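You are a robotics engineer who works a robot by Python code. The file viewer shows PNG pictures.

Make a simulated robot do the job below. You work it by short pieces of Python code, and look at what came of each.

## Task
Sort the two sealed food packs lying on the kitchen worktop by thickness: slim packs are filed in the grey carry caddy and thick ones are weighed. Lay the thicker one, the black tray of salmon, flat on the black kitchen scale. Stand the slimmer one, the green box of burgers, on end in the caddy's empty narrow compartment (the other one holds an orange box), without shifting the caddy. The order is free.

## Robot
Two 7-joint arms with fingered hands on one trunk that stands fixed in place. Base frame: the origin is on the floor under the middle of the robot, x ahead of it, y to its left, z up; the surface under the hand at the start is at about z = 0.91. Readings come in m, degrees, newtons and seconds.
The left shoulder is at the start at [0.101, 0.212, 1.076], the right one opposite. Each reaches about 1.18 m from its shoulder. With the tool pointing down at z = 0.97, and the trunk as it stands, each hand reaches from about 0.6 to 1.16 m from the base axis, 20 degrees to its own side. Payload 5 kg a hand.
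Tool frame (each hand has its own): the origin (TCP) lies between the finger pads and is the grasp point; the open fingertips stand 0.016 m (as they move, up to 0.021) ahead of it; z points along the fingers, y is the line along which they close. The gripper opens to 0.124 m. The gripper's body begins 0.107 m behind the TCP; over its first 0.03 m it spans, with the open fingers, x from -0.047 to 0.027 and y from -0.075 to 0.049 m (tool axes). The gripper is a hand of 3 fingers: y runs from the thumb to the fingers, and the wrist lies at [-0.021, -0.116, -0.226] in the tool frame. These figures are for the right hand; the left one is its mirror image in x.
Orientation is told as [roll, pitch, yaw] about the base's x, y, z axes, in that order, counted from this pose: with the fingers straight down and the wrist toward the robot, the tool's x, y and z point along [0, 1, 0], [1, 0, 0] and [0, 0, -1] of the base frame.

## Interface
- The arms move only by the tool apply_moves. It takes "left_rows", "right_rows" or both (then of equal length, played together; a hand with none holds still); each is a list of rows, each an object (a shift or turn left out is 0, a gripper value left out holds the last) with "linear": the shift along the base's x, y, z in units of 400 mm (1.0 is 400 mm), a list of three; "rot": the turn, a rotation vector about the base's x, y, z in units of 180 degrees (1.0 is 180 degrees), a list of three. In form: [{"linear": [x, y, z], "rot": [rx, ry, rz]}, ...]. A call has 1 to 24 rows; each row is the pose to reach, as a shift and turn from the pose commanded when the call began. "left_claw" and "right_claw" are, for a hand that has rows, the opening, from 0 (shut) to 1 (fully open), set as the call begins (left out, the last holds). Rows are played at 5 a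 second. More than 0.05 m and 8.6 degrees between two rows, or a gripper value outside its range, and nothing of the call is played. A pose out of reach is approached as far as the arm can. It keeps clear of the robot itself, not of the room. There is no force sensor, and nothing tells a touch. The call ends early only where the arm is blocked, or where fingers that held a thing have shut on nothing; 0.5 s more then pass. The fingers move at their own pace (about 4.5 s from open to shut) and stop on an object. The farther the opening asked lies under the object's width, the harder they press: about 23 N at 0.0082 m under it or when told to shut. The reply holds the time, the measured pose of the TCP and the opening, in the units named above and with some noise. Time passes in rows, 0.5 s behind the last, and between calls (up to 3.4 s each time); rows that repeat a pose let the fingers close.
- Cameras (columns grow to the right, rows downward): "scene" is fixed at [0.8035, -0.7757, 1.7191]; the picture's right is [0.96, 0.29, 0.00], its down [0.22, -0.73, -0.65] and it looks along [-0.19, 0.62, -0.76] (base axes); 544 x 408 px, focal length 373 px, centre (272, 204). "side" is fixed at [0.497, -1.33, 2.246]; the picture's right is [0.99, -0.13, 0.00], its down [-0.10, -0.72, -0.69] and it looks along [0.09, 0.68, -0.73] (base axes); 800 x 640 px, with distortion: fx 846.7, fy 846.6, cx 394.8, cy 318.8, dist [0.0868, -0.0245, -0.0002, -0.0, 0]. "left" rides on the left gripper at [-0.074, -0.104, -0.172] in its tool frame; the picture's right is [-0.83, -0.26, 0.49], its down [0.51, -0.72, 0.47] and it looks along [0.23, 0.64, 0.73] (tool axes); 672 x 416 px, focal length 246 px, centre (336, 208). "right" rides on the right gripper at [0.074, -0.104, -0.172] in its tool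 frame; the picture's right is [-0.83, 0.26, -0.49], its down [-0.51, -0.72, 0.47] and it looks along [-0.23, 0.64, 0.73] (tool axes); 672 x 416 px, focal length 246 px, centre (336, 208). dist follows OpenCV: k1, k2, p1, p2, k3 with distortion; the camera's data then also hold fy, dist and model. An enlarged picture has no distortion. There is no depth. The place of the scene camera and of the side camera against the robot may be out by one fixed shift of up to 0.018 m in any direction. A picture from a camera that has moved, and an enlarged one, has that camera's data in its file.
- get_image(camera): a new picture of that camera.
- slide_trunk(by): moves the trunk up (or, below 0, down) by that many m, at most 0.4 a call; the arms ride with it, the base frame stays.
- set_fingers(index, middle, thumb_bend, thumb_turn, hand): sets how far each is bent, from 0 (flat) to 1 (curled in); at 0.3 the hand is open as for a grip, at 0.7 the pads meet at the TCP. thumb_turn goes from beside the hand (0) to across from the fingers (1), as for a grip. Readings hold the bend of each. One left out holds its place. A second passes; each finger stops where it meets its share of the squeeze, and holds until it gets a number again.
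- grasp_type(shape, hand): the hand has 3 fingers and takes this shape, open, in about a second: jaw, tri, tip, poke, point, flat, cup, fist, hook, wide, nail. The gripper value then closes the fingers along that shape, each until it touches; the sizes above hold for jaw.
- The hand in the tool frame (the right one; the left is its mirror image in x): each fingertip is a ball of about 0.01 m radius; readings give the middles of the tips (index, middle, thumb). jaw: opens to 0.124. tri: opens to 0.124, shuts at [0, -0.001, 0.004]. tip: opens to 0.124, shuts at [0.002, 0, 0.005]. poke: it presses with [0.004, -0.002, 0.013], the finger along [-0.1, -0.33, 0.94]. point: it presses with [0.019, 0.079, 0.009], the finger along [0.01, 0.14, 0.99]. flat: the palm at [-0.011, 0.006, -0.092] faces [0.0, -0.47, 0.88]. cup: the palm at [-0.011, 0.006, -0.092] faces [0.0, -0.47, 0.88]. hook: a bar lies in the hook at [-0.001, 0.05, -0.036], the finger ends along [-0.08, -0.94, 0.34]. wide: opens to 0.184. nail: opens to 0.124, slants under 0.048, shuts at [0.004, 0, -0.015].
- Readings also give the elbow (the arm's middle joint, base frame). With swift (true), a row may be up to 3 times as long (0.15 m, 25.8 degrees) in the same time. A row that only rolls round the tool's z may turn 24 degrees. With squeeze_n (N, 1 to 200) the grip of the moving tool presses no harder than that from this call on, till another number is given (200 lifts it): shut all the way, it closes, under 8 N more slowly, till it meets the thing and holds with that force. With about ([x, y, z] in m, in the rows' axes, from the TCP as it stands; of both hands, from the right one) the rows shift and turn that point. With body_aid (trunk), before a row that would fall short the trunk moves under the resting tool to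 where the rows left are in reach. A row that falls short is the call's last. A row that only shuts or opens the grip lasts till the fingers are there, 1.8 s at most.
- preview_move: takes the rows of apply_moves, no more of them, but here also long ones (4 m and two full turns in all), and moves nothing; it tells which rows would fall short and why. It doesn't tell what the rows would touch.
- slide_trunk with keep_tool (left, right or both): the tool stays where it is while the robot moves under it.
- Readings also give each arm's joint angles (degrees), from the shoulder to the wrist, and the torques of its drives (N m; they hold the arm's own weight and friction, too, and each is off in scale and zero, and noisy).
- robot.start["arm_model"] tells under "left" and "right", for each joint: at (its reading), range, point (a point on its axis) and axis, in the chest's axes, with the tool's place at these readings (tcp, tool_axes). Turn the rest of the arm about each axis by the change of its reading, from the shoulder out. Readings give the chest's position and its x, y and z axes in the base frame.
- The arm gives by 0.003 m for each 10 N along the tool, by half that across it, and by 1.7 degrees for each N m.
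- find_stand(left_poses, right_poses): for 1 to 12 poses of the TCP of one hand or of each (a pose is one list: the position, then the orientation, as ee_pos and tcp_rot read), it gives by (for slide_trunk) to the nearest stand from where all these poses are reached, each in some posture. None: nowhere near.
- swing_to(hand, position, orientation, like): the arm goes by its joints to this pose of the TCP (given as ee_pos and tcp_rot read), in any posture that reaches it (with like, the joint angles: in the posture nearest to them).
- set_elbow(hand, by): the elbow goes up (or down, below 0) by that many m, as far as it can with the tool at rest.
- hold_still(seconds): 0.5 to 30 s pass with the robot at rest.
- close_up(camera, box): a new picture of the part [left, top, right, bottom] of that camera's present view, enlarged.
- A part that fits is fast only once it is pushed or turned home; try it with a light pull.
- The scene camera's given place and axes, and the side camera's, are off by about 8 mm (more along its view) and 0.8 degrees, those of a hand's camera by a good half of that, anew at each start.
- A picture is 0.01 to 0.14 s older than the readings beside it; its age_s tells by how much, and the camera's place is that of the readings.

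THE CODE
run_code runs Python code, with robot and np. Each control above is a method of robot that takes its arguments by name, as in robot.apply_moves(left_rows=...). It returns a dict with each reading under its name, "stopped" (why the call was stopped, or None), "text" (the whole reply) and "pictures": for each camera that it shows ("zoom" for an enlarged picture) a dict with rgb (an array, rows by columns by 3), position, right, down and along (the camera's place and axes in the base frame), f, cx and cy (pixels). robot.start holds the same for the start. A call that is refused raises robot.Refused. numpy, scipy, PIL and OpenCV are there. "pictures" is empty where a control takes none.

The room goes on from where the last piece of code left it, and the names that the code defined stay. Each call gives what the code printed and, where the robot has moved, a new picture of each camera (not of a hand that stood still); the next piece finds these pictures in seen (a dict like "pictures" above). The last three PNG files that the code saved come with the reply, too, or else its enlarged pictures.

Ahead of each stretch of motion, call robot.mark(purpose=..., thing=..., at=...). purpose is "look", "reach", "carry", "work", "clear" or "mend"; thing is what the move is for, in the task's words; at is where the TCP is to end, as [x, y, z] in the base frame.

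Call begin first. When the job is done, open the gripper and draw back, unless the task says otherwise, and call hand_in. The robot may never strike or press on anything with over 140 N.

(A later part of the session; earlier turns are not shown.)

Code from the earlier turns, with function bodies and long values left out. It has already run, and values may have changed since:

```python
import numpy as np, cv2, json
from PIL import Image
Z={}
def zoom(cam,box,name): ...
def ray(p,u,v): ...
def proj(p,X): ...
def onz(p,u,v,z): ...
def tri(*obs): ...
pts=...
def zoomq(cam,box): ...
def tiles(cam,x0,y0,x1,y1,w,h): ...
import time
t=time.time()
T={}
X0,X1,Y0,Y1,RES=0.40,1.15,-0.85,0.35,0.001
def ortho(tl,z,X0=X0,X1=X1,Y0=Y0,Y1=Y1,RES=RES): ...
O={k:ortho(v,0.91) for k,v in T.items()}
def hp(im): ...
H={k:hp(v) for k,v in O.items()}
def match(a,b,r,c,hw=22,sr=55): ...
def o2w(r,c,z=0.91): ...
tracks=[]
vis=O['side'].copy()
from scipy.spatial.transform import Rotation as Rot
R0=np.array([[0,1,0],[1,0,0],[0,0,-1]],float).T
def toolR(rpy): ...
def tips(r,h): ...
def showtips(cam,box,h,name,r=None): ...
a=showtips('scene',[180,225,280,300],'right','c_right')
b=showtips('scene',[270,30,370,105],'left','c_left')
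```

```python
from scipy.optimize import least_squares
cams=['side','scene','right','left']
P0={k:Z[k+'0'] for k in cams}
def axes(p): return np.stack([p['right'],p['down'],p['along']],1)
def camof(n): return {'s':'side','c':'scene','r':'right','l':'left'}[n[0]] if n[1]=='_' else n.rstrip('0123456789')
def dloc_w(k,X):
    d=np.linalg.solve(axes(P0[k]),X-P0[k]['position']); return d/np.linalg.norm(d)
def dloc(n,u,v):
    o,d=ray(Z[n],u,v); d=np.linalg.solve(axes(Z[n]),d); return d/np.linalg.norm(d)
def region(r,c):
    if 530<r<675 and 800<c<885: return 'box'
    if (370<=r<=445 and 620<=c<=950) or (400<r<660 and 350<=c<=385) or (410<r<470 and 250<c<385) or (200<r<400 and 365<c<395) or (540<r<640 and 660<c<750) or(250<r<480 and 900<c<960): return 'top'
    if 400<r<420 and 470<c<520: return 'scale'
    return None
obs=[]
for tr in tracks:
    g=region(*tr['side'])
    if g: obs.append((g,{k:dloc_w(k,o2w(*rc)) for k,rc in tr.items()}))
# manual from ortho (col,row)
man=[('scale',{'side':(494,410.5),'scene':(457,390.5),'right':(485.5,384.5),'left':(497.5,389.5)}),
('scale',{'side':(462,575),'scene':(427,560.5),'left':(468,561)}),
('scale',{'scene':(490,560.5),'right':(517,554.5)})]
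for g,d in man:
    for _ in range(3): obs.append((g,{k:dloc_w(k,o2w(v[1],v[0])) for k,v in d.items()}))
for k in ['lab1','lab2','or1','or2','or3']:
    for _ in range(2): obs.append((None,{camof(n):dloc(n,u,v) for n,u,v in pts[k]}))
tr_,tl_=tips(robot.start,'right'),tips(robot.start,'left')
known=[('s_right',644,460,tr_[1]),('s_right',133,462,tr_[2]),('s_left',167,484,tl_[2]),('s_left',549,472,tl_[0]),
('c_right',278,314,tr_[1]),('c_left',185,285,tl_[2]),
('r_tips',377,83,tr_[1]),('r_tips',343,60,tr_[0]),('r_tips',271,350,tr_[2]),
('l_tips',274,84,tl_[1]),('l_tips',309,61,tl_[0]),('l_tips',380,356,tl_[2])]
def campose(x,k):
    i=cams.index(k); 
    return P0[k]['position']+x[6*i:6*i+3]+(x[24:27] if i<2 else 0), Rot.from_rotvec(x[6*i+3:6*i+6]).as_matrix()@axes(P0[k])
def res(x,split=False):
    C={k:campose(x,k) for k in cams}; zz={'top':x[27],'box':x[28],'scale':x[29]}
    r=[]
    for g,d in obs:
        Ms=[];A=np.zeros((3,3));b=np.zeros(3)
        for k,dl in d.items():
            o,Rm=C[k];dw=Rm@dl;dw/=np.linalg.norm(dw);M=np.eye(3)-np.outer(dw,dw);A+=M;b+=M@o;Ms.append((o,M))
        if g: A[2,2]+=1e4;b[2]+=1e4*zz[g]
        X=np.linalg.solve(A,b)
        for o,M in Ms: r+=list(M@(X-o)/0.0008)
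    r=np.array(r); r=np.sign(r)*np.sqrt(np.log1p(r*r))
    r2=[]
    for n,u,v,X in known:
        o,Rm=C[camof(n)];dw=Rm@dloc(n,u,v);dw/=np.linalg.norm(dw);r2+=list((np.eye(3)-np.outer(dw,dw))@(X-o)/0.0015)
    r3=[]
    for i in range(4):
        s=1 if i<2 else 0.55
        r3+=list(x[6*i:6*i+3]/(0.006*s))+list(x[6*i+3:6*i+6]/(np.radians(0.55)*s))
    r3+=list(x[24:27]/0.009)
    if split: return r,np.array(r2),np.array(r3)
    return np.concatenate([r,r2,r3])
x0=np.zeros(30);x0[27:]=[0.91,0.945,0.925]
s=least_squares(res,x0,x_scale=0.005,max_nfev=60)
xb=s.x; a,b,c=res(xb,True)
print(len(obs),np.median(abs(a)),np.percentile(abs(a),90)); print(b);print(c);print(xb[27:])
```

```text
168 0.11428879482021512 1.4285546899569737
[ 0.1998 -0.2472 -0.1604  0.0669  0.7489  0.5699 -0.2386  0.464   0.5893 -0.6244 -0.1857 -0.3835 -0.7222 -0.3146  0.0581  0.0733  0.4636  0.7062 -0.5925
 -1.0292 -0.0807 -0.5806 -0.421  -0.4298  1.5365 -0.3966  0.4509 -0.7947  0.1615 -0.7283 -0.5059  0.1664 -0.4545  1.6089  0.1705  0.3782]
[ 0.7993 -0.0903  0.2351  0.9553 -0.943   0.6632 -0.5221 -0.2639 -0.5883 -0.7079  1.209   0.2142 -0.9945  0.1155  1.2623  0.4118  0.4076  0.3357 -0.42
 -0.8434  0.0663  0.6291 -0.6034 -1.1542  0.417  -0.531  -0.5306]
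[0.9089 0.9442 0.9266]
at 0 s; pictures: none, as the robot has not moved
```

```python
CORR={}
for k in cams:
    o,Rm=campose(xb,k); A=axes(P0[k])
    CORR[k]=(np.linalg.solve(A,o-P0[k]['position']),np.linalg.solve(A,Rm))
def fix(p,k):
    if p.get('fixed'): return p
    q=dict(p);A=axes(p);t,Rl=CORR[k]
    q['position']=np.array(p['position'])+A@t;B=A@Rl
    q['right'],q['down'],q['along']=B.T;q['fixed']=True;q['raw']={a:p[a] for a in('position','right','down','along')}
    return q
Zraw=dict(Z)
for n in list(Z): Z[n]=fix(Z[n],camof(n))
TF={k:[fix(p,k) for p in v] for k,v in T.items()}
for k,o in pts.items():
    X,e=tri(*o); print(k,X,np.round(e,4))
def gridortho(tl,z,x0,x1,y0,y1,res=0.0005,step=0.02,label=''):
    im=ortho(tl,z,x0,x1,y0,y1,res).copy()
    ov=im.copy()
    for x in np.arange(np.ceil(x0/step)*step,x1,step):
        r=int(round((x1-x)/res));cv2.line(ov,(0,r),(im.shape[1],r),(0,255,255),1)
    for y in np.arange(np.ceil(y0/step)*step,y1,step):
        c=int(round((y1-y)/res));cv2.line(ov,(c,0),(c,im.shape[0]),(0,255,255),1)
    im=cv2.addWeighted(im,0.75,ov,0.25,0)
    for x in np.arange(np.ceil(x0/step)*step,x1,step):
        cv2.putText(im,'%.2f'%x,(2,int(round((x1-x)/res))-2),0,0.36,(255,255,0),1)
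    for y in np.arange(np.ceil(y0/step)*step,y1,step):
        cv2.putText(im,('%.2f'%y).replace('0.','.'),(int(round((y1-y)/res))+1,im.shape[0]-4),0,0.33,(255,255,0),1)
    cv2.putText(im,label,(50,15),0,0.5,(255,255,255),1)
    return im
def gam(im,g=0.6): return (255*(im/255.)**g).astype(np.uint8)
Image.fromarray(np.hstack([gridortho(TF[k],0.9442,0.44,0.70,-0.62,-0.40,label=k) for k in('side','scene','right')])).save('g1.png')
Image.fromarray(np.hstack([gam(gridortho(TF[k],0.9665,0.47,0.72,0.0,0.26,label=k)) for k in('side','scene','left')])).save('g2.png')
Image.fromarray(np.hstack([gam(gridortho(TF[k],0.9266,0.53,0.80,-0.26,-0.04,label=k)) for k in('scene','right','left')])).save('g3.png')
```

```text
yl_near [ 0.4681 -0.4707  0.9437] [0.0004 0.0002 0.0003]
yl_far [ 0.655  -0.4532  0.9435] [0.0005 0.0005 0.0002]
exp_a [ 0.6494 -0.544   0.9451] [0.0009 0.0009 0.0002]
exp_b [ 0.6029 -0.5486  0.9447] [0.0004 0.0009 0.0006]
lab1 [0.6284 0.1043 0.9575] [0.0006 0.0005 0.0003]
lab2 [0.5957 0.0345 0.9576] [0.0003 0.0002 0.0004]
or1 [ 0.9658 -0.2896  1.0579] [0. 0.]
or2 [ 1.0096 -0.2909  1.0592] [0.0007 0.0007]
or3 [ 0.9661 -0.3903  1.0591] [0.0005 0.0005]
sill [ 0.9022 -0.5738  1.3596] [0.0007 0.0007]
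at 0 s; pictures: g1.png, g2.png, g3.png
```

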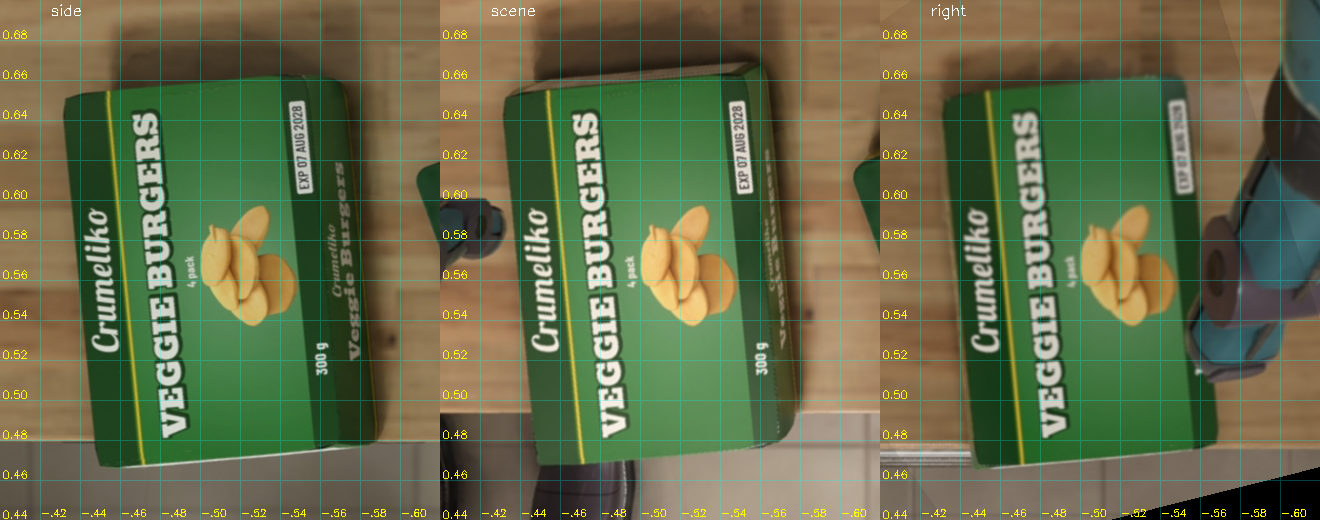

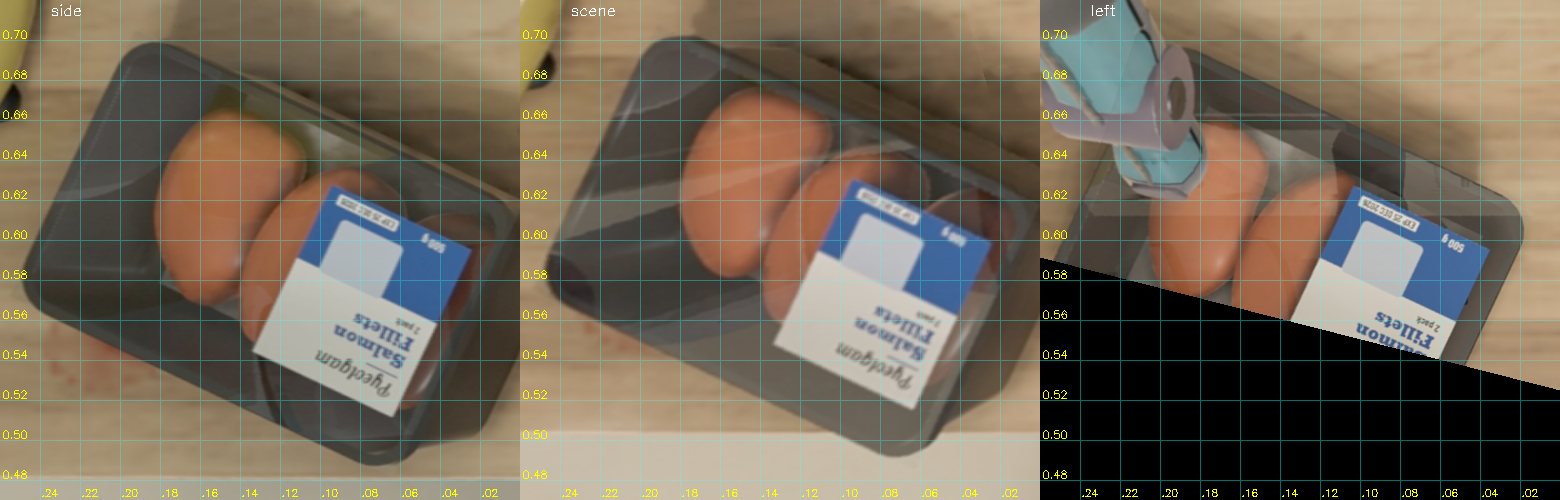

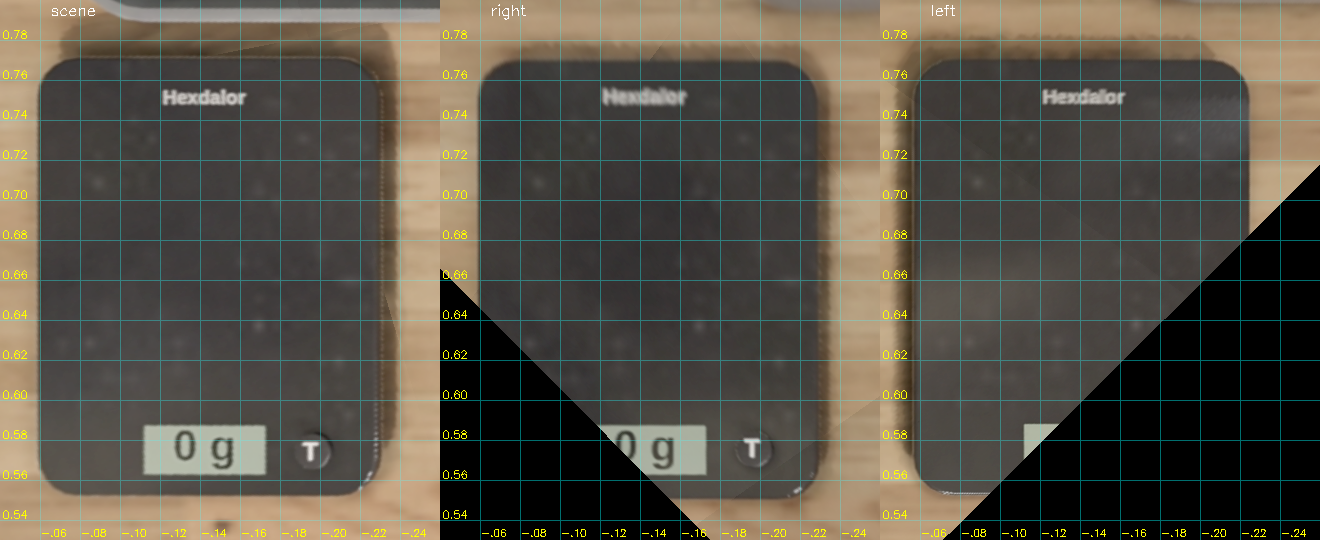

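```python
Image.fromarray(np.hstack([gam(gridortho(TF[k],0.9575,0.47,0.72,-0.01,0.28,label=k)) for k in('side','scene','left')])).save('g2.png')
for z in (1.02,):
    Image.fromarray(np.vstack([np.hstack([gam(gridortho(TF[k],z,0.76,1.10,-0.56,-0.12,res=0.0006,label=k),0.8) for k in ks]) for ks in(('side','scene'),('right','left'))])).save('g1.png')
Image.fromarray(np.vstack([gridortho(TF[k],0.909,0.44,1.12,-0.8,0.34,res=0.001,step=0.05,label=k) for k in('side','right')])).save('g3.png')
```

```text
at 0 s; pictures: g2.png, g1.png, g3.png
```

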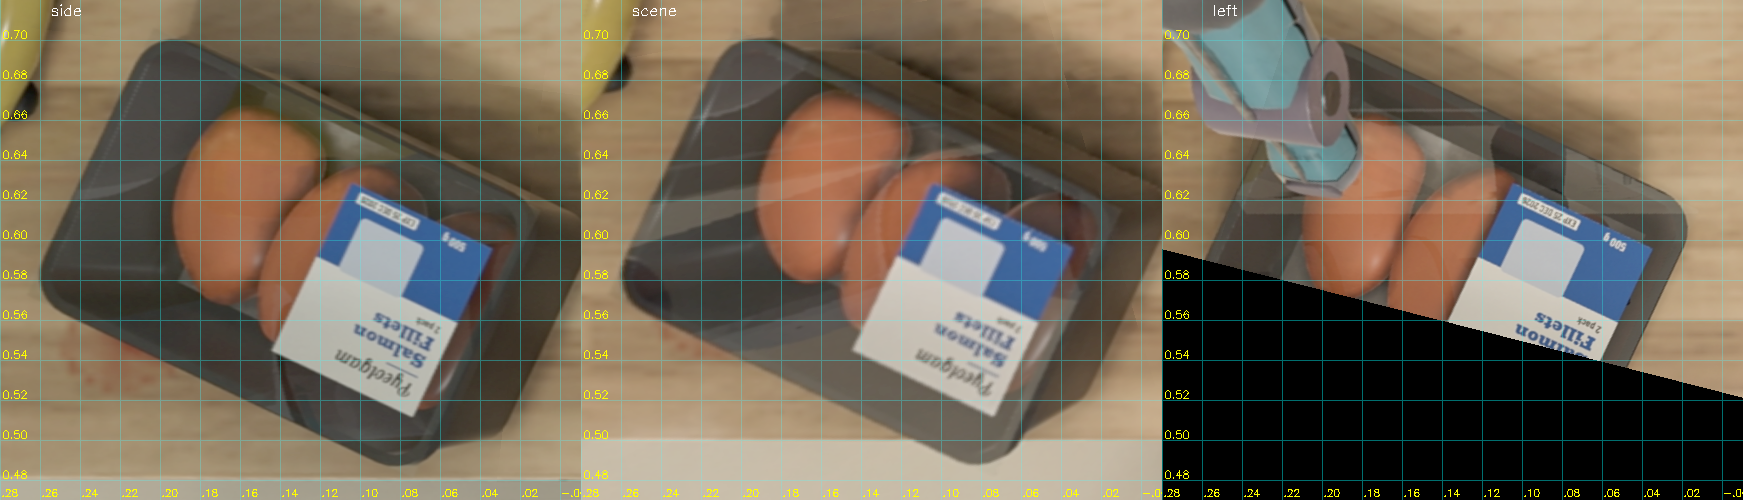

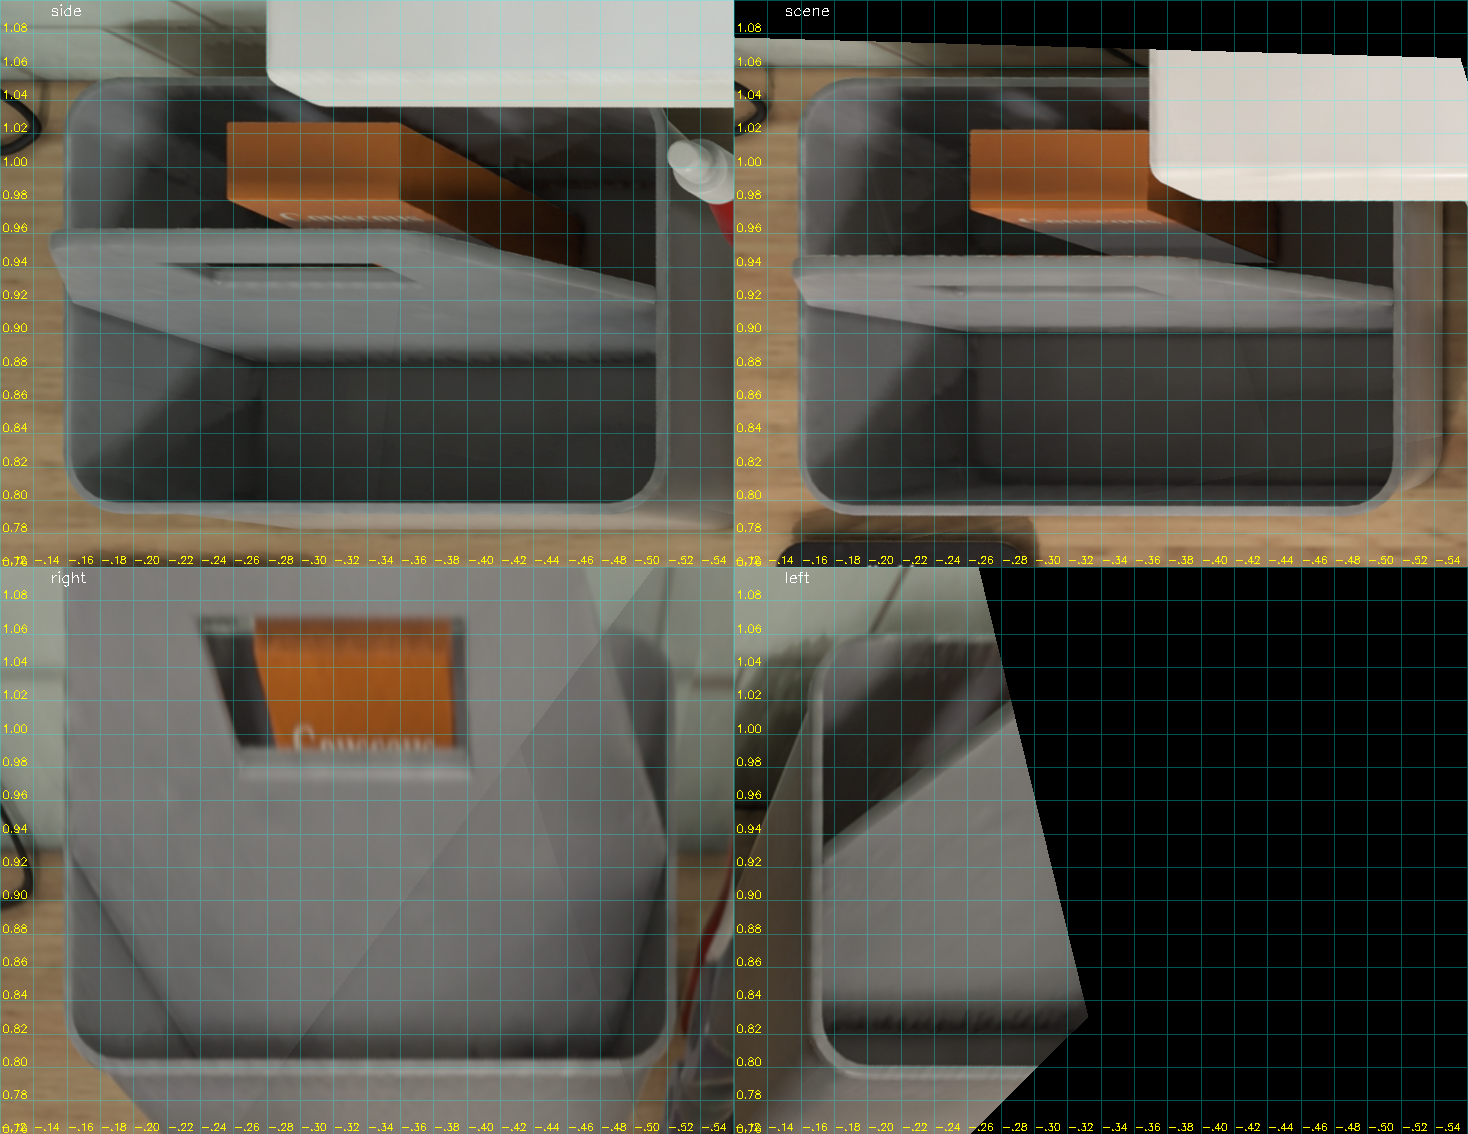

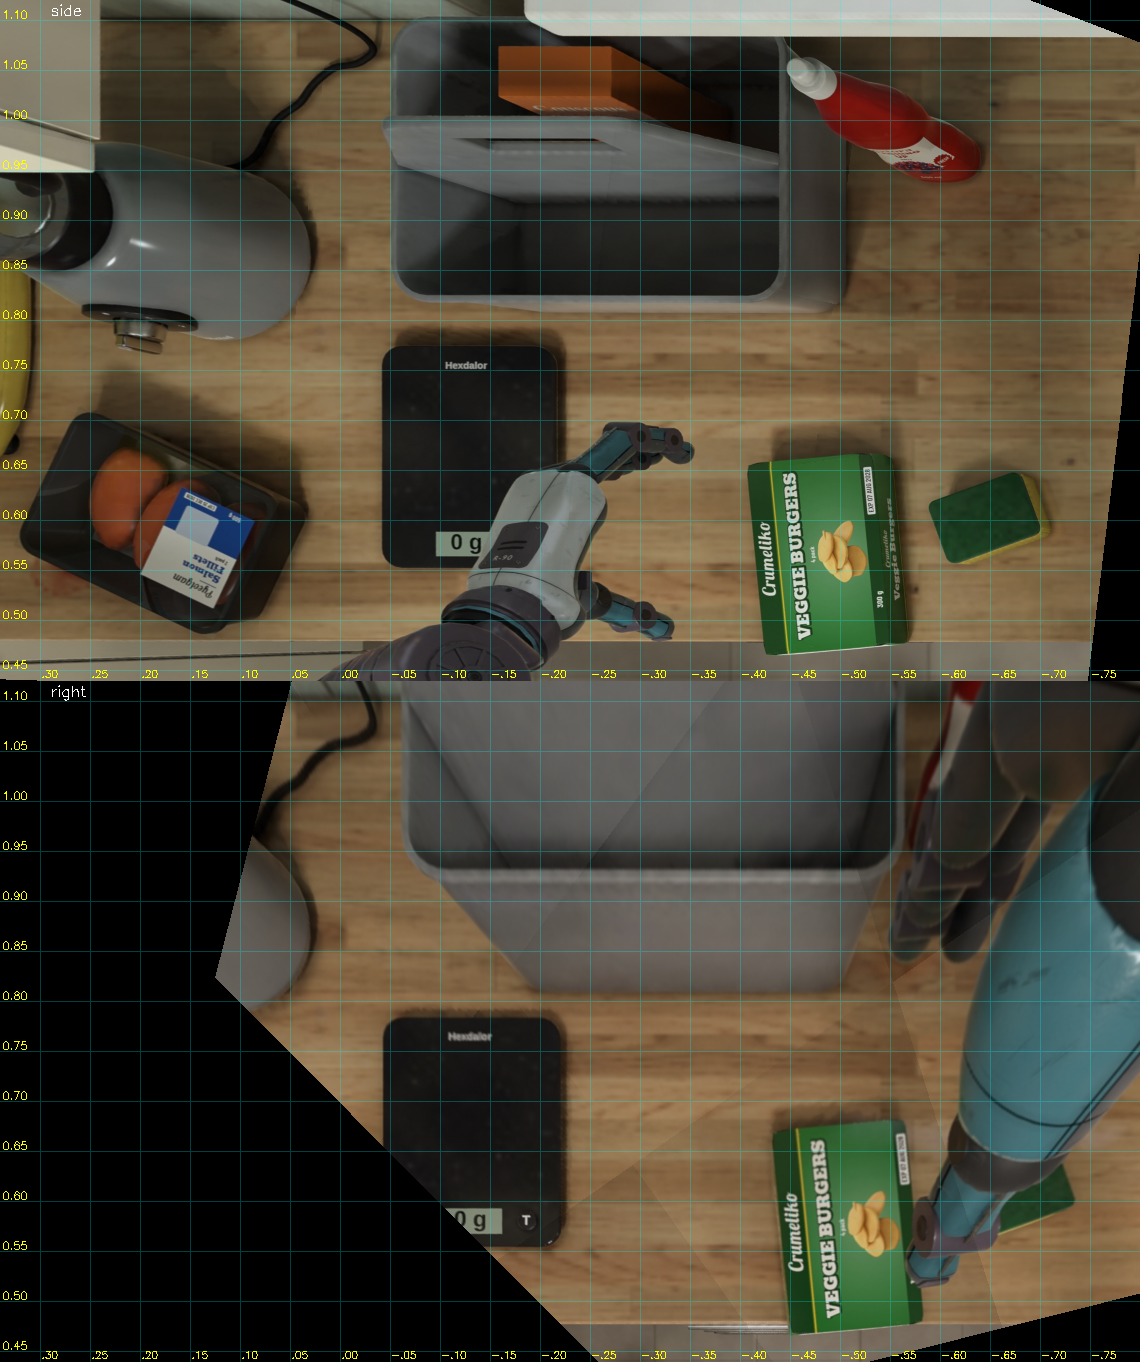

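```python
print(onz(Z['side0'],290,140,0.909),onz(Z['side0'],20,160,0.909))
AM=robot.start['arm_model']
def fk(h,q,cp=None,ca=None):
    m=AM[h];cp=np.array(robot.start['chest position'] if cp is None else cp);ca=np.array(robot.start['chest axes'] if ca is None else ca).T
    R=np.eye(3);t=np.zeros(3);P=[]
    for i in range(7):
        p=np.array(m['point'][i]);a=np.array(m['axis'][i]);a/=np.linalg.norm(a)
        P.append(cp+ca@(R@p+t))
        Ri=Rot.from_rotvec(a*np.radians(q[i]-m['at'][i])).as_matrix()
        t=R@(p-Ri@p)+t;R=R@Ri
    return cp+ca@(R@np.array(m['tcp'])+t),ca@R@np.array(m['tool_axes']).T,np.array(P)
for h in('left','right'): print(*fk(h,robot.start[h+'_joint angles']),sep='\n')
cur={h:(np.array(robot.start[h+'_ee_pos']),toolR([0,0,0])) for h in('left','right')}
def row(h,p,R):
    p0,Rc=cur[h]
    return {'linear':[float(a) for a in (np.array(p)-p0)/0.4],'rot':[float(a) for a in Rot.from_matrix(R@Rc.T).as_rotvec()/np.pi]}
Rt=toolR([0,0,-25.4])
r=robot.preview_move(left_rows=[row('left',[0.594,0.139,1.02],Rt),row('left',[0.594,0.139,0.93],Rt),row('left',[0.594,0.139,1.0],Rt),row('left',[0.67,-0.142,1.0],toolR([0,0,0])),row('left',[0.67,-0.142,0.95],toolR([0,0,0]))])
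print(r['text'])
print(robot.find_stand(left_poses=[[0.594,0.139,0.93,0,0,-25.4],[0.67,-0.142,0.95,0,0,0],[0.67,-0.142,1.05,0,0,0]])['text'])
for ps in ([0.45,-0.51,0.927,0,-90,5],[0.45,-0.51,0.927,0,-75,5],[0.85,-0.34,1.06,0,0,0],[0.85,-0.34,1.2,0,0,0],[0.55,-0.5,0.95,0,-30,0]):
    print(ps,robot.find_stand(right_poses=[ps])['text'])
```

```text
[0.4776 0.6423 0.909 ] [-0.2183  0.6203  0.909 ]
[0.6822 0.1238 1.1371]
[[-0.0003  1.     -0.0007]
 [ 1.      0.0003 -0.0004]
 [-0.0005 -0.0007 -1.    ]]
[[0.1013 0.1267 1.0756]
 [0.1013 0.2105 1.0756]
 [0.2141 0.2993 1.0723]
 [0.4944 0.4854 1.0882]
 [0.5398 0.3839 1.1825]
 [0.5665 0.1452 1.3627]
 [0.5996 0.1452 1.3187]]
[ 0.568  -0.4975  1.144 ]
[[-0.0006  1.     -0.0005]
 [ 1.      0.0006 -0.0006]
 [-0.0006 -0.0005 -1.    ]]
[[ 0.1013 -0.1292  1.0756]
 [ 0.1013 -0.2129  1.0756]
 [ 0.0726 -0.3422  1.131 ]
 [ 0.0386 -0.6452  1.274 ]
 [ 0.1764 -0.625   1.3171]
 [ 0.4524 -0.5188  1.3695]
 [ 0.4854 -0.5188  1.3256]]
every row is in reach
left fingertips at the last pose, as now bent (base frame): [[0.741, -0.151, 0.945], [0.741, -0.126, 0.944], [0.598, -0.142, 0.947]]
by: 0.0
[0.45, -0.51, 0.927, 0, -90, 5] by: 0.0
[0.45, -0.51, 0.927, 0, -75, 5] by: 0.0
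[0.85, -0.34, 1.06, 0, 0, 0] by: 0.0
[0.85, -0.34, 1.2, 0, 0, 0] by: 0.0
[0.55, -0.5, 0.95, 0, -30, 0] by: 0.0
at 0 s; pictures: scene, side
```

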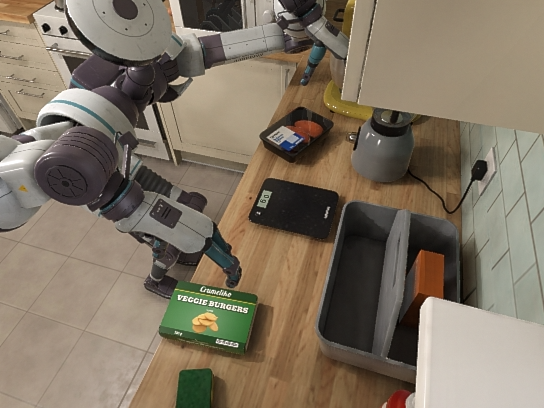

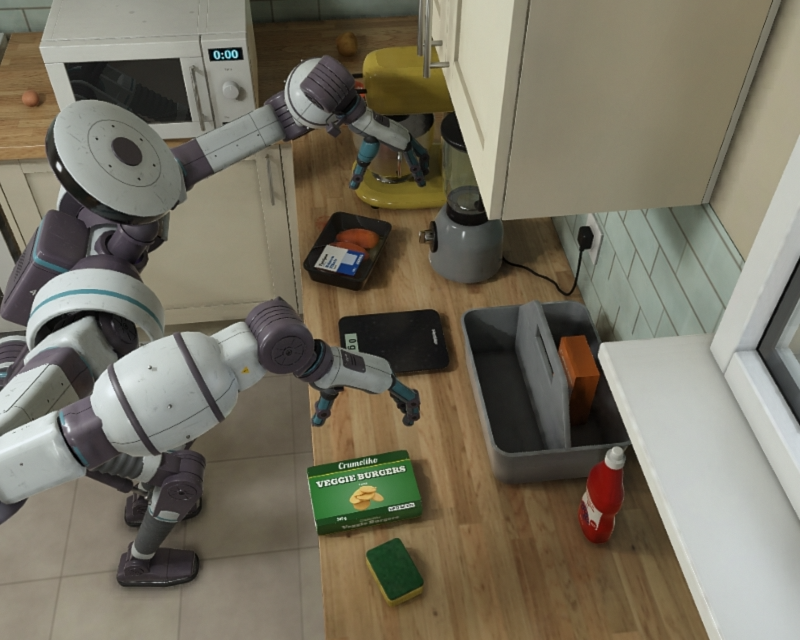

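```python
def ik(h,p,R,q0,w=1e-3,cp=None,ca=None,ez=None):
    rg=np.array(AM[h]['range'],float);q0=np.clip(np.array(q0,float),rg[:,0]+.01,rg[:,1]-.01)
    def f(q):
        a,B,P=fk(h,q,cp,ca)
        e=[(a-p)*100,Rot.from_matrix(B@R.T).as_rotvec()*30,(q-q0)*w]
        if ez is not None: e.append([(P[3][2]-ez)*10])
        return np.concatenate(e)
    s=least_squares(f,q0,bounds=(rg[:,0],rg[:,1]));a,B,P=fk(h,s.x,cp,ca)
    return s.x,np.linalg.norm(a-p),P
from scipy.spatial.transform import Slerp
def simpath(h,way,q,n=4,**kw):
    p0,Rr,_=fk(h,q,**kw)
    for p1,R1 in way:
        sl=Slerp([0,1],Rot.from_matrix([Rr,R1]))
        for t in np.linspace(0,1,n+1)[1:]:
            q,e,P=ik(h,p0+(np.array(p1)-p0)*t,sl(t).as_matrix(),q,**kw)
        print(np.array(p1),np.round(q),'err',round(e,4),'elbow',np.round(P[3],3),'wrist',np.round(P[5],3))
        p0,Rr=np.array(p1),R1
    return q
simpath('left',[([0.594,0.139,1.04],Rt),([0.594,0.139,0.93],Rt),([0.594,0.139,1.0],Rt),([0.67,-0.142,1.0],toolR([0,0,0])),([0.67,-0.142,0.95],toolR([0,0,0]))],robot.start['left_joint angles'])
p=zoomq('side',[0,0,480,230]);Z['s_left2']=fix(p,'side');Image.fromarray(p['rgb']).save('a.png')
p=zoomq('left',[0,0,440,416]);Z['l_left2']=fix(p,'left');Image.fromarray(p['rgb']).save('b.png')
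print(onz(Z['side0'],170,138,0.909),onz(Z['side0'],250,135,0.909))
```

```text
[0.594 0.139 1.04 ] [ 110.   50.  -41.  132.   77. -100.   46.] err 0.0 elbow [0.421 0.562 1.01 ] wrist [0.499 0.208 1.266]
[0.594 0.139 0.93 ] [ 98.  54. -45. 137.  66. -91.  45.] err 0.0 elbow [0.377 0.585 0.956] wrist [0.499 0.208 1.156]
[0.594 0.139 1.   ] [106.  52. -42. 134.  74. -97.  45.] err 0.0 elbow [0.406 0.571 0.99 ] wrist [0.499 0.208 1.226]
[ 0.67  -0.142  1.   ] [ 120.   12.  -64.  111.   51. -115.   80.] err 0.0 elbow [0.574 0.278 1.033] wrist [ 0.554 -0.121  1.226]
[ 0.67  -0.142  0.95 ] [ 116.   13.  -67.  113.   48. -113.   81.] err 0.0 elbow [0.569 0.287 1.003] wrist [ 0.554 -0.121  1.176]
[0.1564 0.6847 0.909 ] [0.3703 0.6774 0.909 ]
at 0 s; pictures: a.png, b.png
```

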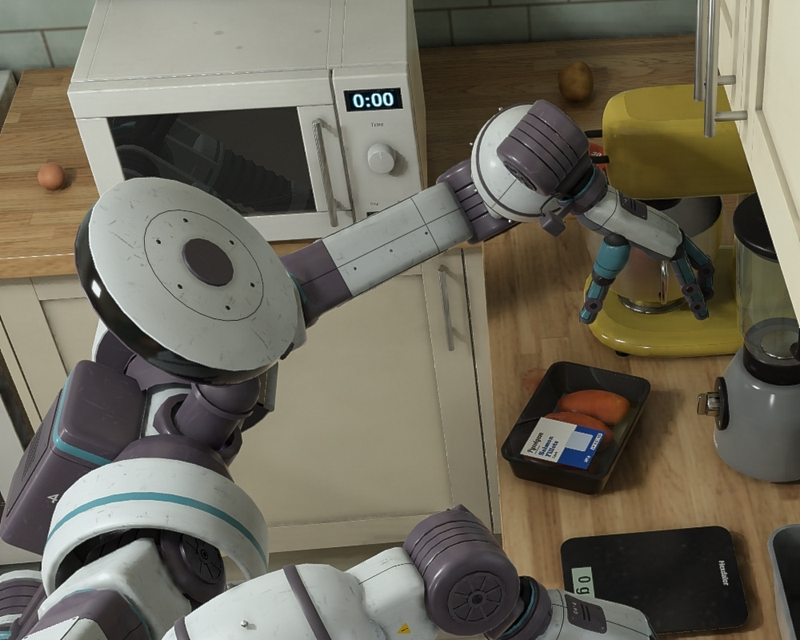

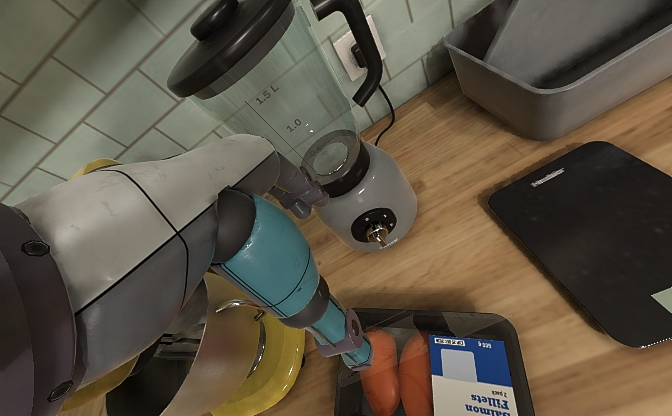

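```python
cp0=np.array(robot.start['chest position'])
for dz in (0.1,0.2,0.28):
    print('dz',dz)
    q=np.array(robot.start['left_joint angles'])
    for t in np.linspace(0,dz,6): q,e,P=ik('left',np.array([0.6826,0.1251,1.1384]),toolR([0,0,0]),q,cp=cp0+[0,0,t])
    print(np.round(q),P[3])
    simpath('left',[([0.594,0.139,1.04],Rt),([0.594,0.139,0.93],Rt),([0.594,0.139,1.0],Rt),([0.63,0,1.0],toolR([0,0,-12])),([0.67,-0.142,1.0],toolR([0,0,0])),([0.67,-0.142,0.95],toolR([0,0,0]))],q,cp=cp0+[0,0,dz])
def ony(p,u,v,y):
    o,d=ray(p,u,v); return o+d*(y-o[1])/d[1]
def onx(p,u,v,x):
    o,d=ray(p,u,v); return o+d*(x-o[0])/d[0]
p=Z['s_left2']
print('mixer base',onz(p,586,320,0.93),onz(p,680,356,0.92),onz(p,655,290,0.95))
print('mixer head',ony(p,588,133,0.40),ony(p,603,120,0.40),ony(p,606,180,0.36))
print('cab corner',tri(('side0',489,219),('scene0',342,100)))
print('cab corner2',tri(('side0',502,219),('scene0',359,104)))
```

```text
dz 0.1
[ 116.   42.  -51.  123.   62. -109.   64.] [0.4724 0.5113 1.1309]
[0.594 0.139 1.04 ] [102.  55. -47. 137.  68. -90.  46.] err 0.0 elbow [0.378 0.59  1.076] wrist [0.499 0.208 1.266]
[0.594 0.139 0.93 ] [ 91.  58. -53. 138.  55. -81.  45.] err 0.0 elbow [0.338 0.602 1.032] wrist [0.499 0.208 1.156]
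[0.594 0.139 1.   ] [ 98.  57. -49. 138.  64. -87.  46.] err 0.0 elbow [0.363 0.596 1.059] wrist [0.499 0.208 1.226]
[0.63 0.   1.  ] [ 105.   33.  -60.  130.   50. -104.   67.] err 0.0 elbow [0.496 0.446 1.039] wrist [0.521 0.045 1.226]
[ 0.67  -0.142  1.   ] [ 110.   13.  -67.  114.   41. -112.   79.] err 0.0 elbow [0.558 0.286 1.051] wrist [ 0.554 -0.121  1.226]
[ 0.67  -0.142  0.95 ] [ 106.   14.  -70.  114.   38. -109.   80.] err 0.0 elbow [0.549 0.296 1.024] wrist [ 0.554 -0.121  1.176]
dz 0.2
[ 108.   45.  -55.  127.   55. -102.   65.] [0.4456 0.5304 1.1788]
[0.594 0.139 1.04 ] [ 95.  59. -56. 138.  57. -80.  46.] err 0.0 elbow [0.342 0.606 1.15 ] wrist [0.499 0.208 1.266]
[0.594 0.139 0.93 ] [ 85.  60. -62. 136.  43. -71.  47.] err 0.0 elbow [0.313 0.607 1.108] wrist [0.499 0.208 1.156]
[0.594 0.139 1.   ] [ 91.  60. -58. 138.  52. -77.  47.] err 0.0 elbow [0.331 0.608 1.134] wrist [0.499 0.208 1.226]
[0.63 0.   1.  ] [ 96.  35. -65. 130.  39. -97.  66.] err 0.0 elbow [0.462 0.46  1.081] wrist [0.521 0.045 1.226]
[ 0.67  -0.142  1.   ] [ 100.   14.  -70.  114.   31. -108.   78.] err 0.0 elbow [0.529 0.295 1.075] wrist [ 0.554 -0.121  1.226]
[ 0.67  -0.142  0.95 ] [  97.   15.  -73.  113.   28. -104.   78.] err 0.0 elbow [0.516 0.303 1.052] wrist [ 0.554 -0.121  1.176]
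dz 0.28
[101.  47. -59. 128.  47. -97.  66.] [0.4228 0.5407 1.2219]
[0.594 0.139 1.04 ] [ 90.  60. -63. 137.  47. -73.  48.] err 0.0 elbow [0.322 0.611 1.209] wrist [0.499 0.208 1.266]
[0.594 0.139 0.93 ] [ 81.  59. -68. 131.  34. -64.  48.] err 0.0 elbow [0.301 0.604 1.168] wrist [0.499 0.208 1.156]
[0.594 0.139 1.   ] [ 86.  60. -65. 135.  42. -70.  48.] err 0.0 elbow [0.314 0.609 1.194] wrist [0.499 0.208 1.226]
[0.63 0.   1.  ] [ 90.  36. -68. 128.  30. -91.  65.] err 0.0 elbow [0.433 0.467 1.122] wrist [0.521 0.045 1.226]
[ 0.67  -0.142  1.   ] [  93.   15.  -72.  112.   23. -103.   76.] err 0.0 elbow [0.499 0.301 1.103] wrist [ 0.554 -0.121  1.226]
[ 0.67  -0.142  0.95 ] [ 90.  16. -74. 110.  20. -98.  77.] err 0.0 elbow [0.484 0.307 1.083] wrist [ 0.554 -0.121  1.176]
mixer base [0.6274 0.3878 0.93  ] [0.7572 0.2993 0.92  ] [0.7356 0.4232 0.95  ]
mixer head [0.6395 0.4    1.2329] [0.6602 0.4    1.251 ] [0.659  0.36   1.1839]
cab corner (array([ 0.769 , -0.3949,  1.4505]), [0.0006216086290465829, 0.0006216086290469217])
cab corner2 (array([ 0.7892, -0.3926,  1.447 ]), [0.00036146923798736083, 0.0003614692379874398])
at 0 s; pictures: none, as the robot has not moved
```

```python
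from scipy.interpolate import CubicSpline, PchipInterpolator
last={'r':robot.start}
def plan(h,way,step=0.035,astep=6.5,nmin=2):
    p0,Rc=cur[h]
    Ps=np.array([p0]+[w[0] for w in way],float);Rs=[Rc]+[w[1] for w in way]
    rv=np.array([Rot.from_matrix(R@Rc.T).as_rotvec() for R in Rs])
    seg=[max(np.linalg.norm(Ps[i+1]-Ps[i])/step,np.degrees(Rot.from_matrix(Rs[i+1]@Rs[i].T).magnitude())/astep,1e-3) for i in range(len(way))]
    s=np.r_[0,np.cumsum(seg)]
    fp=PchipInterpolator(s,Ps);fr=PchipInterpolator(s,rv)
    n=max(nmin,int(np.ceil(s[-1]+1.8)))
    v=np.minimum(1,np.minimum(np.arange(n)+0.8,n-np.arange(n)-0.3)/2.3);u=np.cumsum(v)/v.sum()*s[-1]
    return [(fp(t),Rot.from_rotvec(fr(t)).as_matrix()@Rc) for t in u]
def show(r,h):
    print('t',r['time_s'],'stopped',r['stopped'])
    for k in('ee_pos','tcp_rot','opening','shape','bend','fingertips','joint angles','joint torques','elbow'): print('  ',k,r[h+'_'+k])
    print('   chest',r['chest position'],r['chest axes'][0])
def play(h,poses,**kw):
    rows=[row(h,*p) for p in poses]
    r=robot.apply_moves(**{h+'_rows':rows},**kw)
    if r['stopped'] is None: cur[h]=(np.array(poses[-1][0]),poses[-1][1])
    else:
        cur[h]=(np.array(r[h+'_ee_pos']),toolR(r[h+'_tcp_rot'])); print(r['text'])
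    last['r']=r;show(r,h);print('   rows',len(rows),'cmd',cur[h][0]);return r
def prev(h,poses):
    t=robot.preview_move(**{h+'_rows':[row(h,*p) for p in poses]})['text'];print(t);return t.startswith('every row')
ps=plan('left',[([0.594,0.139,1.015],Rt)])
if prev('left',ps):
    robot.mark(purpose='reach',thing='black tray of salmon',at=[0.594,0.139,0.93])
    r=play('left',ps)
    r=robot.grasp_type(shape='wide',hand='left');last['r']=r;show(r,'left');print(r['text'])
```

```text
every row is in reach
left fingertips at the last pose, as now bent (base frame): [[0.654, 0.1, 1.01], [0.665, 0.123, 1.009], [0.529, 0.17, 1.012]]
time_s: 1.9
left_ee_pos: [0.6074, 0.1331, 1.0323]
left_tcp_rot: [0.6, 0.0, -22.0]
left_opening: 0.1237
left_shape: jaw
left_bend: [0.3, 0.3, 0.3, 0.97]
left_fingertips: [[-0.009, 0.0704, 0.0037], [0.0158, 0.0705, 0.0049], [-0.0001, -0.072, 0.0016]]
left_joint angles: [121.0, 54.2, -55.4, 131.5, 77.3, -92.7, 50.6]
left_joint torques: [31.71, 1.78, 12.9, -6.61, -0.69, 1.47, -0.13]
left_elbow: [0.4043, 0.5827, 1.0651]
right_ee_pos: [0.5673, -0.4984, 1.145]
right_tcp_rot: [0.1, -0.1, 0.0]
right_opening: 0.1238
right_shape: jaw
right_bend: [0.3, 0.3, 0.3, 0.97]
right_fingertips: [[0.0091, 0.0712, 0.0038], [-0.0167, 0.0718, 0.0049], [0.0, -0.0721, 0.0018]]
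right_joint angles: [64.1, 115.8, -5.5, 115.7, 107.8, -65.7, 22.8]
right_joint torques: [10.52, 29.83, 14.01, -7.54, -0.03, 1.19, -0.2]
right_elbow: [0.0362, -0.643, 1.2724]
left joints allow a turn about the tool's z of: [220.0, -120.0]
trunk travel left (down, up): [-0.265, 0.299]
chest position: [0.0847, -0.0006, 1.0871]
chest axes: [[0.802, 0.0009, -0.5974], [-0.0001, 1.0, 0.0014], [0.5974, -0.0011, 0.802]]
stopped in row 7 (left hand): the arm was blocked; the commanded pose is now the measured one
t 1.9 stopped stopped in row 7 (left hand): the arm was blocked; the commanded pose is now the measured one
   ee_pos [0.6074, 0.1331, 1.0323]
   tcp_rot [0.6, 0.0, -22.0]
   opening 0.1237
   shape jaw
   bend [0.3, 0.3, 0.3, 0.97]
   fingertips [[-0.009, 0.0704, 0.0037], [0.0158, 0.0705, 0.0049], [-0.0001, -0.072, 0.0016]]
   joint angles [121.0, 54.2, -55.4, 131.5, 77.3, -92.7, 50.6]
   joint torques [31.71, 1.78, 12.9, -6.61, -0.69, 1.47, -0.13]
   elbow [0.4043, 0.5827, 1.0651]
   chest [0.0847, -0.0006, 1.0871] [0.802, 0.0009, -0.5974]
   rows 7 cmd [0.6074 0.1331 1.0323]
t 2.9 stopped None
   ee_pos [0.6076, 0.1331, 1.0323]
   tcp_rot [0.5, 0.0, -22.0]
   opening 0.1777
   shape wide
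   bend [0.15, 0.17, 0.0, 1.0]
   fingertips [[-0.0087, 0.1008, -0.0177], [0.0152, 0.1002, -0.0166], [0.0, -0.1023, -0.0173]]
   joint angles [121.0, 54.2, -55.3, 131.4, 77.3, -92.7, 50.6]
   joint torques [31.92, 2.09, 12.83, -6.21, -0.85, 1.5, -0.13]
   elbow [0.4043, 0.5827, 1.0651]
   chest [0.0849, -0.0006, 1.0871] [0.8019, 0.0008, -0.5975]
time_s: 2.9
left_ee_pos: [0.6076, 0.1331, 1.0323]
left_tcp_rot: [0.5, 0.0, -22.0]
left_opening: 0.1777
left_shape: wide
left_bend: [0.15, 0.17, 0.0, 1.0]
left_fingertips: [[-0.0087, 0.1008, -0.0177], [0.0152, 0.1002, -0.0166], [0.0, -0.1023, -0.0173]]
left_joint angles: [121.0, 54.2, -55.3, 131.4, 77.3, -92.7, 50.6]
left_joint torques: [31.92, 2.09, 12.83, -6.21, -0.85, 1.5, -0.13]
left_elbow: [0.4043, 0.5827, 1.0651]
right_ee_pos: [0.5673, -0.4983, 1.1449]
right_tcp_rot: [0.1, -0.1, 0.0]
right_opening: 0.1238
right_shape: jaw
right_bend: [0.3, 0.3, 0.3, 0.97]
right_fingertips: [[0.0091, 0.0712, 0.0038], [-0.0167, 0.0718, 0.0049], [0.0, -0.0721, 0.0018]]
right_joint angles: [64.1, 115.8, -5.5, 115.7, 107.8, -65.7, 22.8]
right_joint torques: [10.83, 29.78, 14.25, -7.59, -0.04, 1.23, -0.15]
right_elbow: [0.0362, -0.643, 1.2724]
trunk travel left (down, up): [-0.265, 0.299]
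chest position: [0.0849, -0.0006, 1.0871]
chest axes: [[0.8019, 0.0008, -0.5975], [0.0, 1.0, 0.0013], [0.5975, -0.0011, 0.8019]]
at 3 s; pictures: scene, left, side
```

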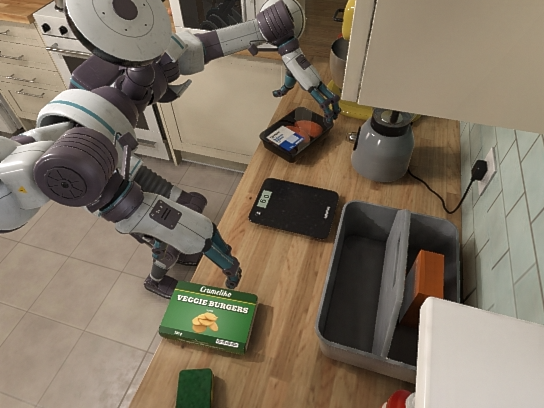

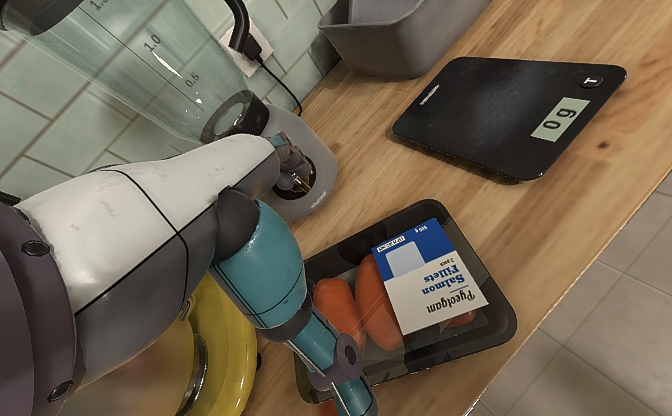

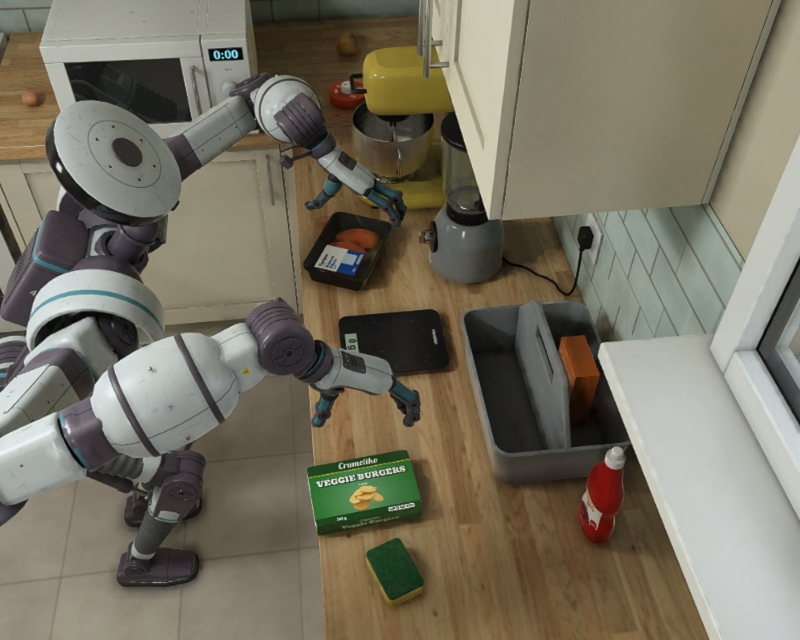

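```python
p=zoomq('side',[0,0,480,230]);Z['s_left3']=fix(p,'side')
a=Z['s_left2']['rgb'];b=p['rgb']
Image.fromarray(np.hstack([b,np.clip(3*abs(a.astype(int)-b),0,255).astype(np.uint8)])).save('a.png')
for nm,(x0,y0,x1,y1) in {'clock':(335,80,410,120),'leftcorner':(60,60,130,130),'egg':(30,160,75,195),'mixer':(620,70,740,150)}.items():
    g=lambda im:cv2.cvtColor(im[y0:y1,x0:x1],cv2.COLOR_RGB2GRAY).astype(np.float32)
    print(nm,cv2.phaseCorrelate(g(a),g(b)))
p=zoomq('side',[180,40,340,168]);Z['s_elb']=fix(p,'side');im=p['rgb'].copy()
r=last['r']
_,_,P=fk('left',r['left_joint angles'],r['chest position'],r['chest axes'])
for X in P: 
    u,v=proj(Z['s_elb'],X);cv2.circle(im,(int(u),int(v)),4,(255,0,0),-1)
Image.fromarray(im).save('b.png')
p=zoomq('side',[280,135,420,247]);Z['s_wide']=fix(p,'side');im=p['rgb'].copy()
for X in tips(r,'left'): 
    u,v=proj(Z['s_wide'],X);cv2.circle(im,(int(u),int(v)),25,(255,0,0),1)
Image.fromarray(im).save('c.png')
```

```text
clock ((0.46829668239396227, 0.022683363101332787), 1.0098085177739462)
leftcorner ((0.00501265056196587, -0.022101084632900836), 1.005383430071819)
egg ((0.4591234892474354, 0.0061075397485303995), 0.9850586308373346)
mixer ((0.025726375793659884, -0.08802866591365444), 0.8092849975824357)
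at 3 s; pictures: a.png, b.png, c.png
```

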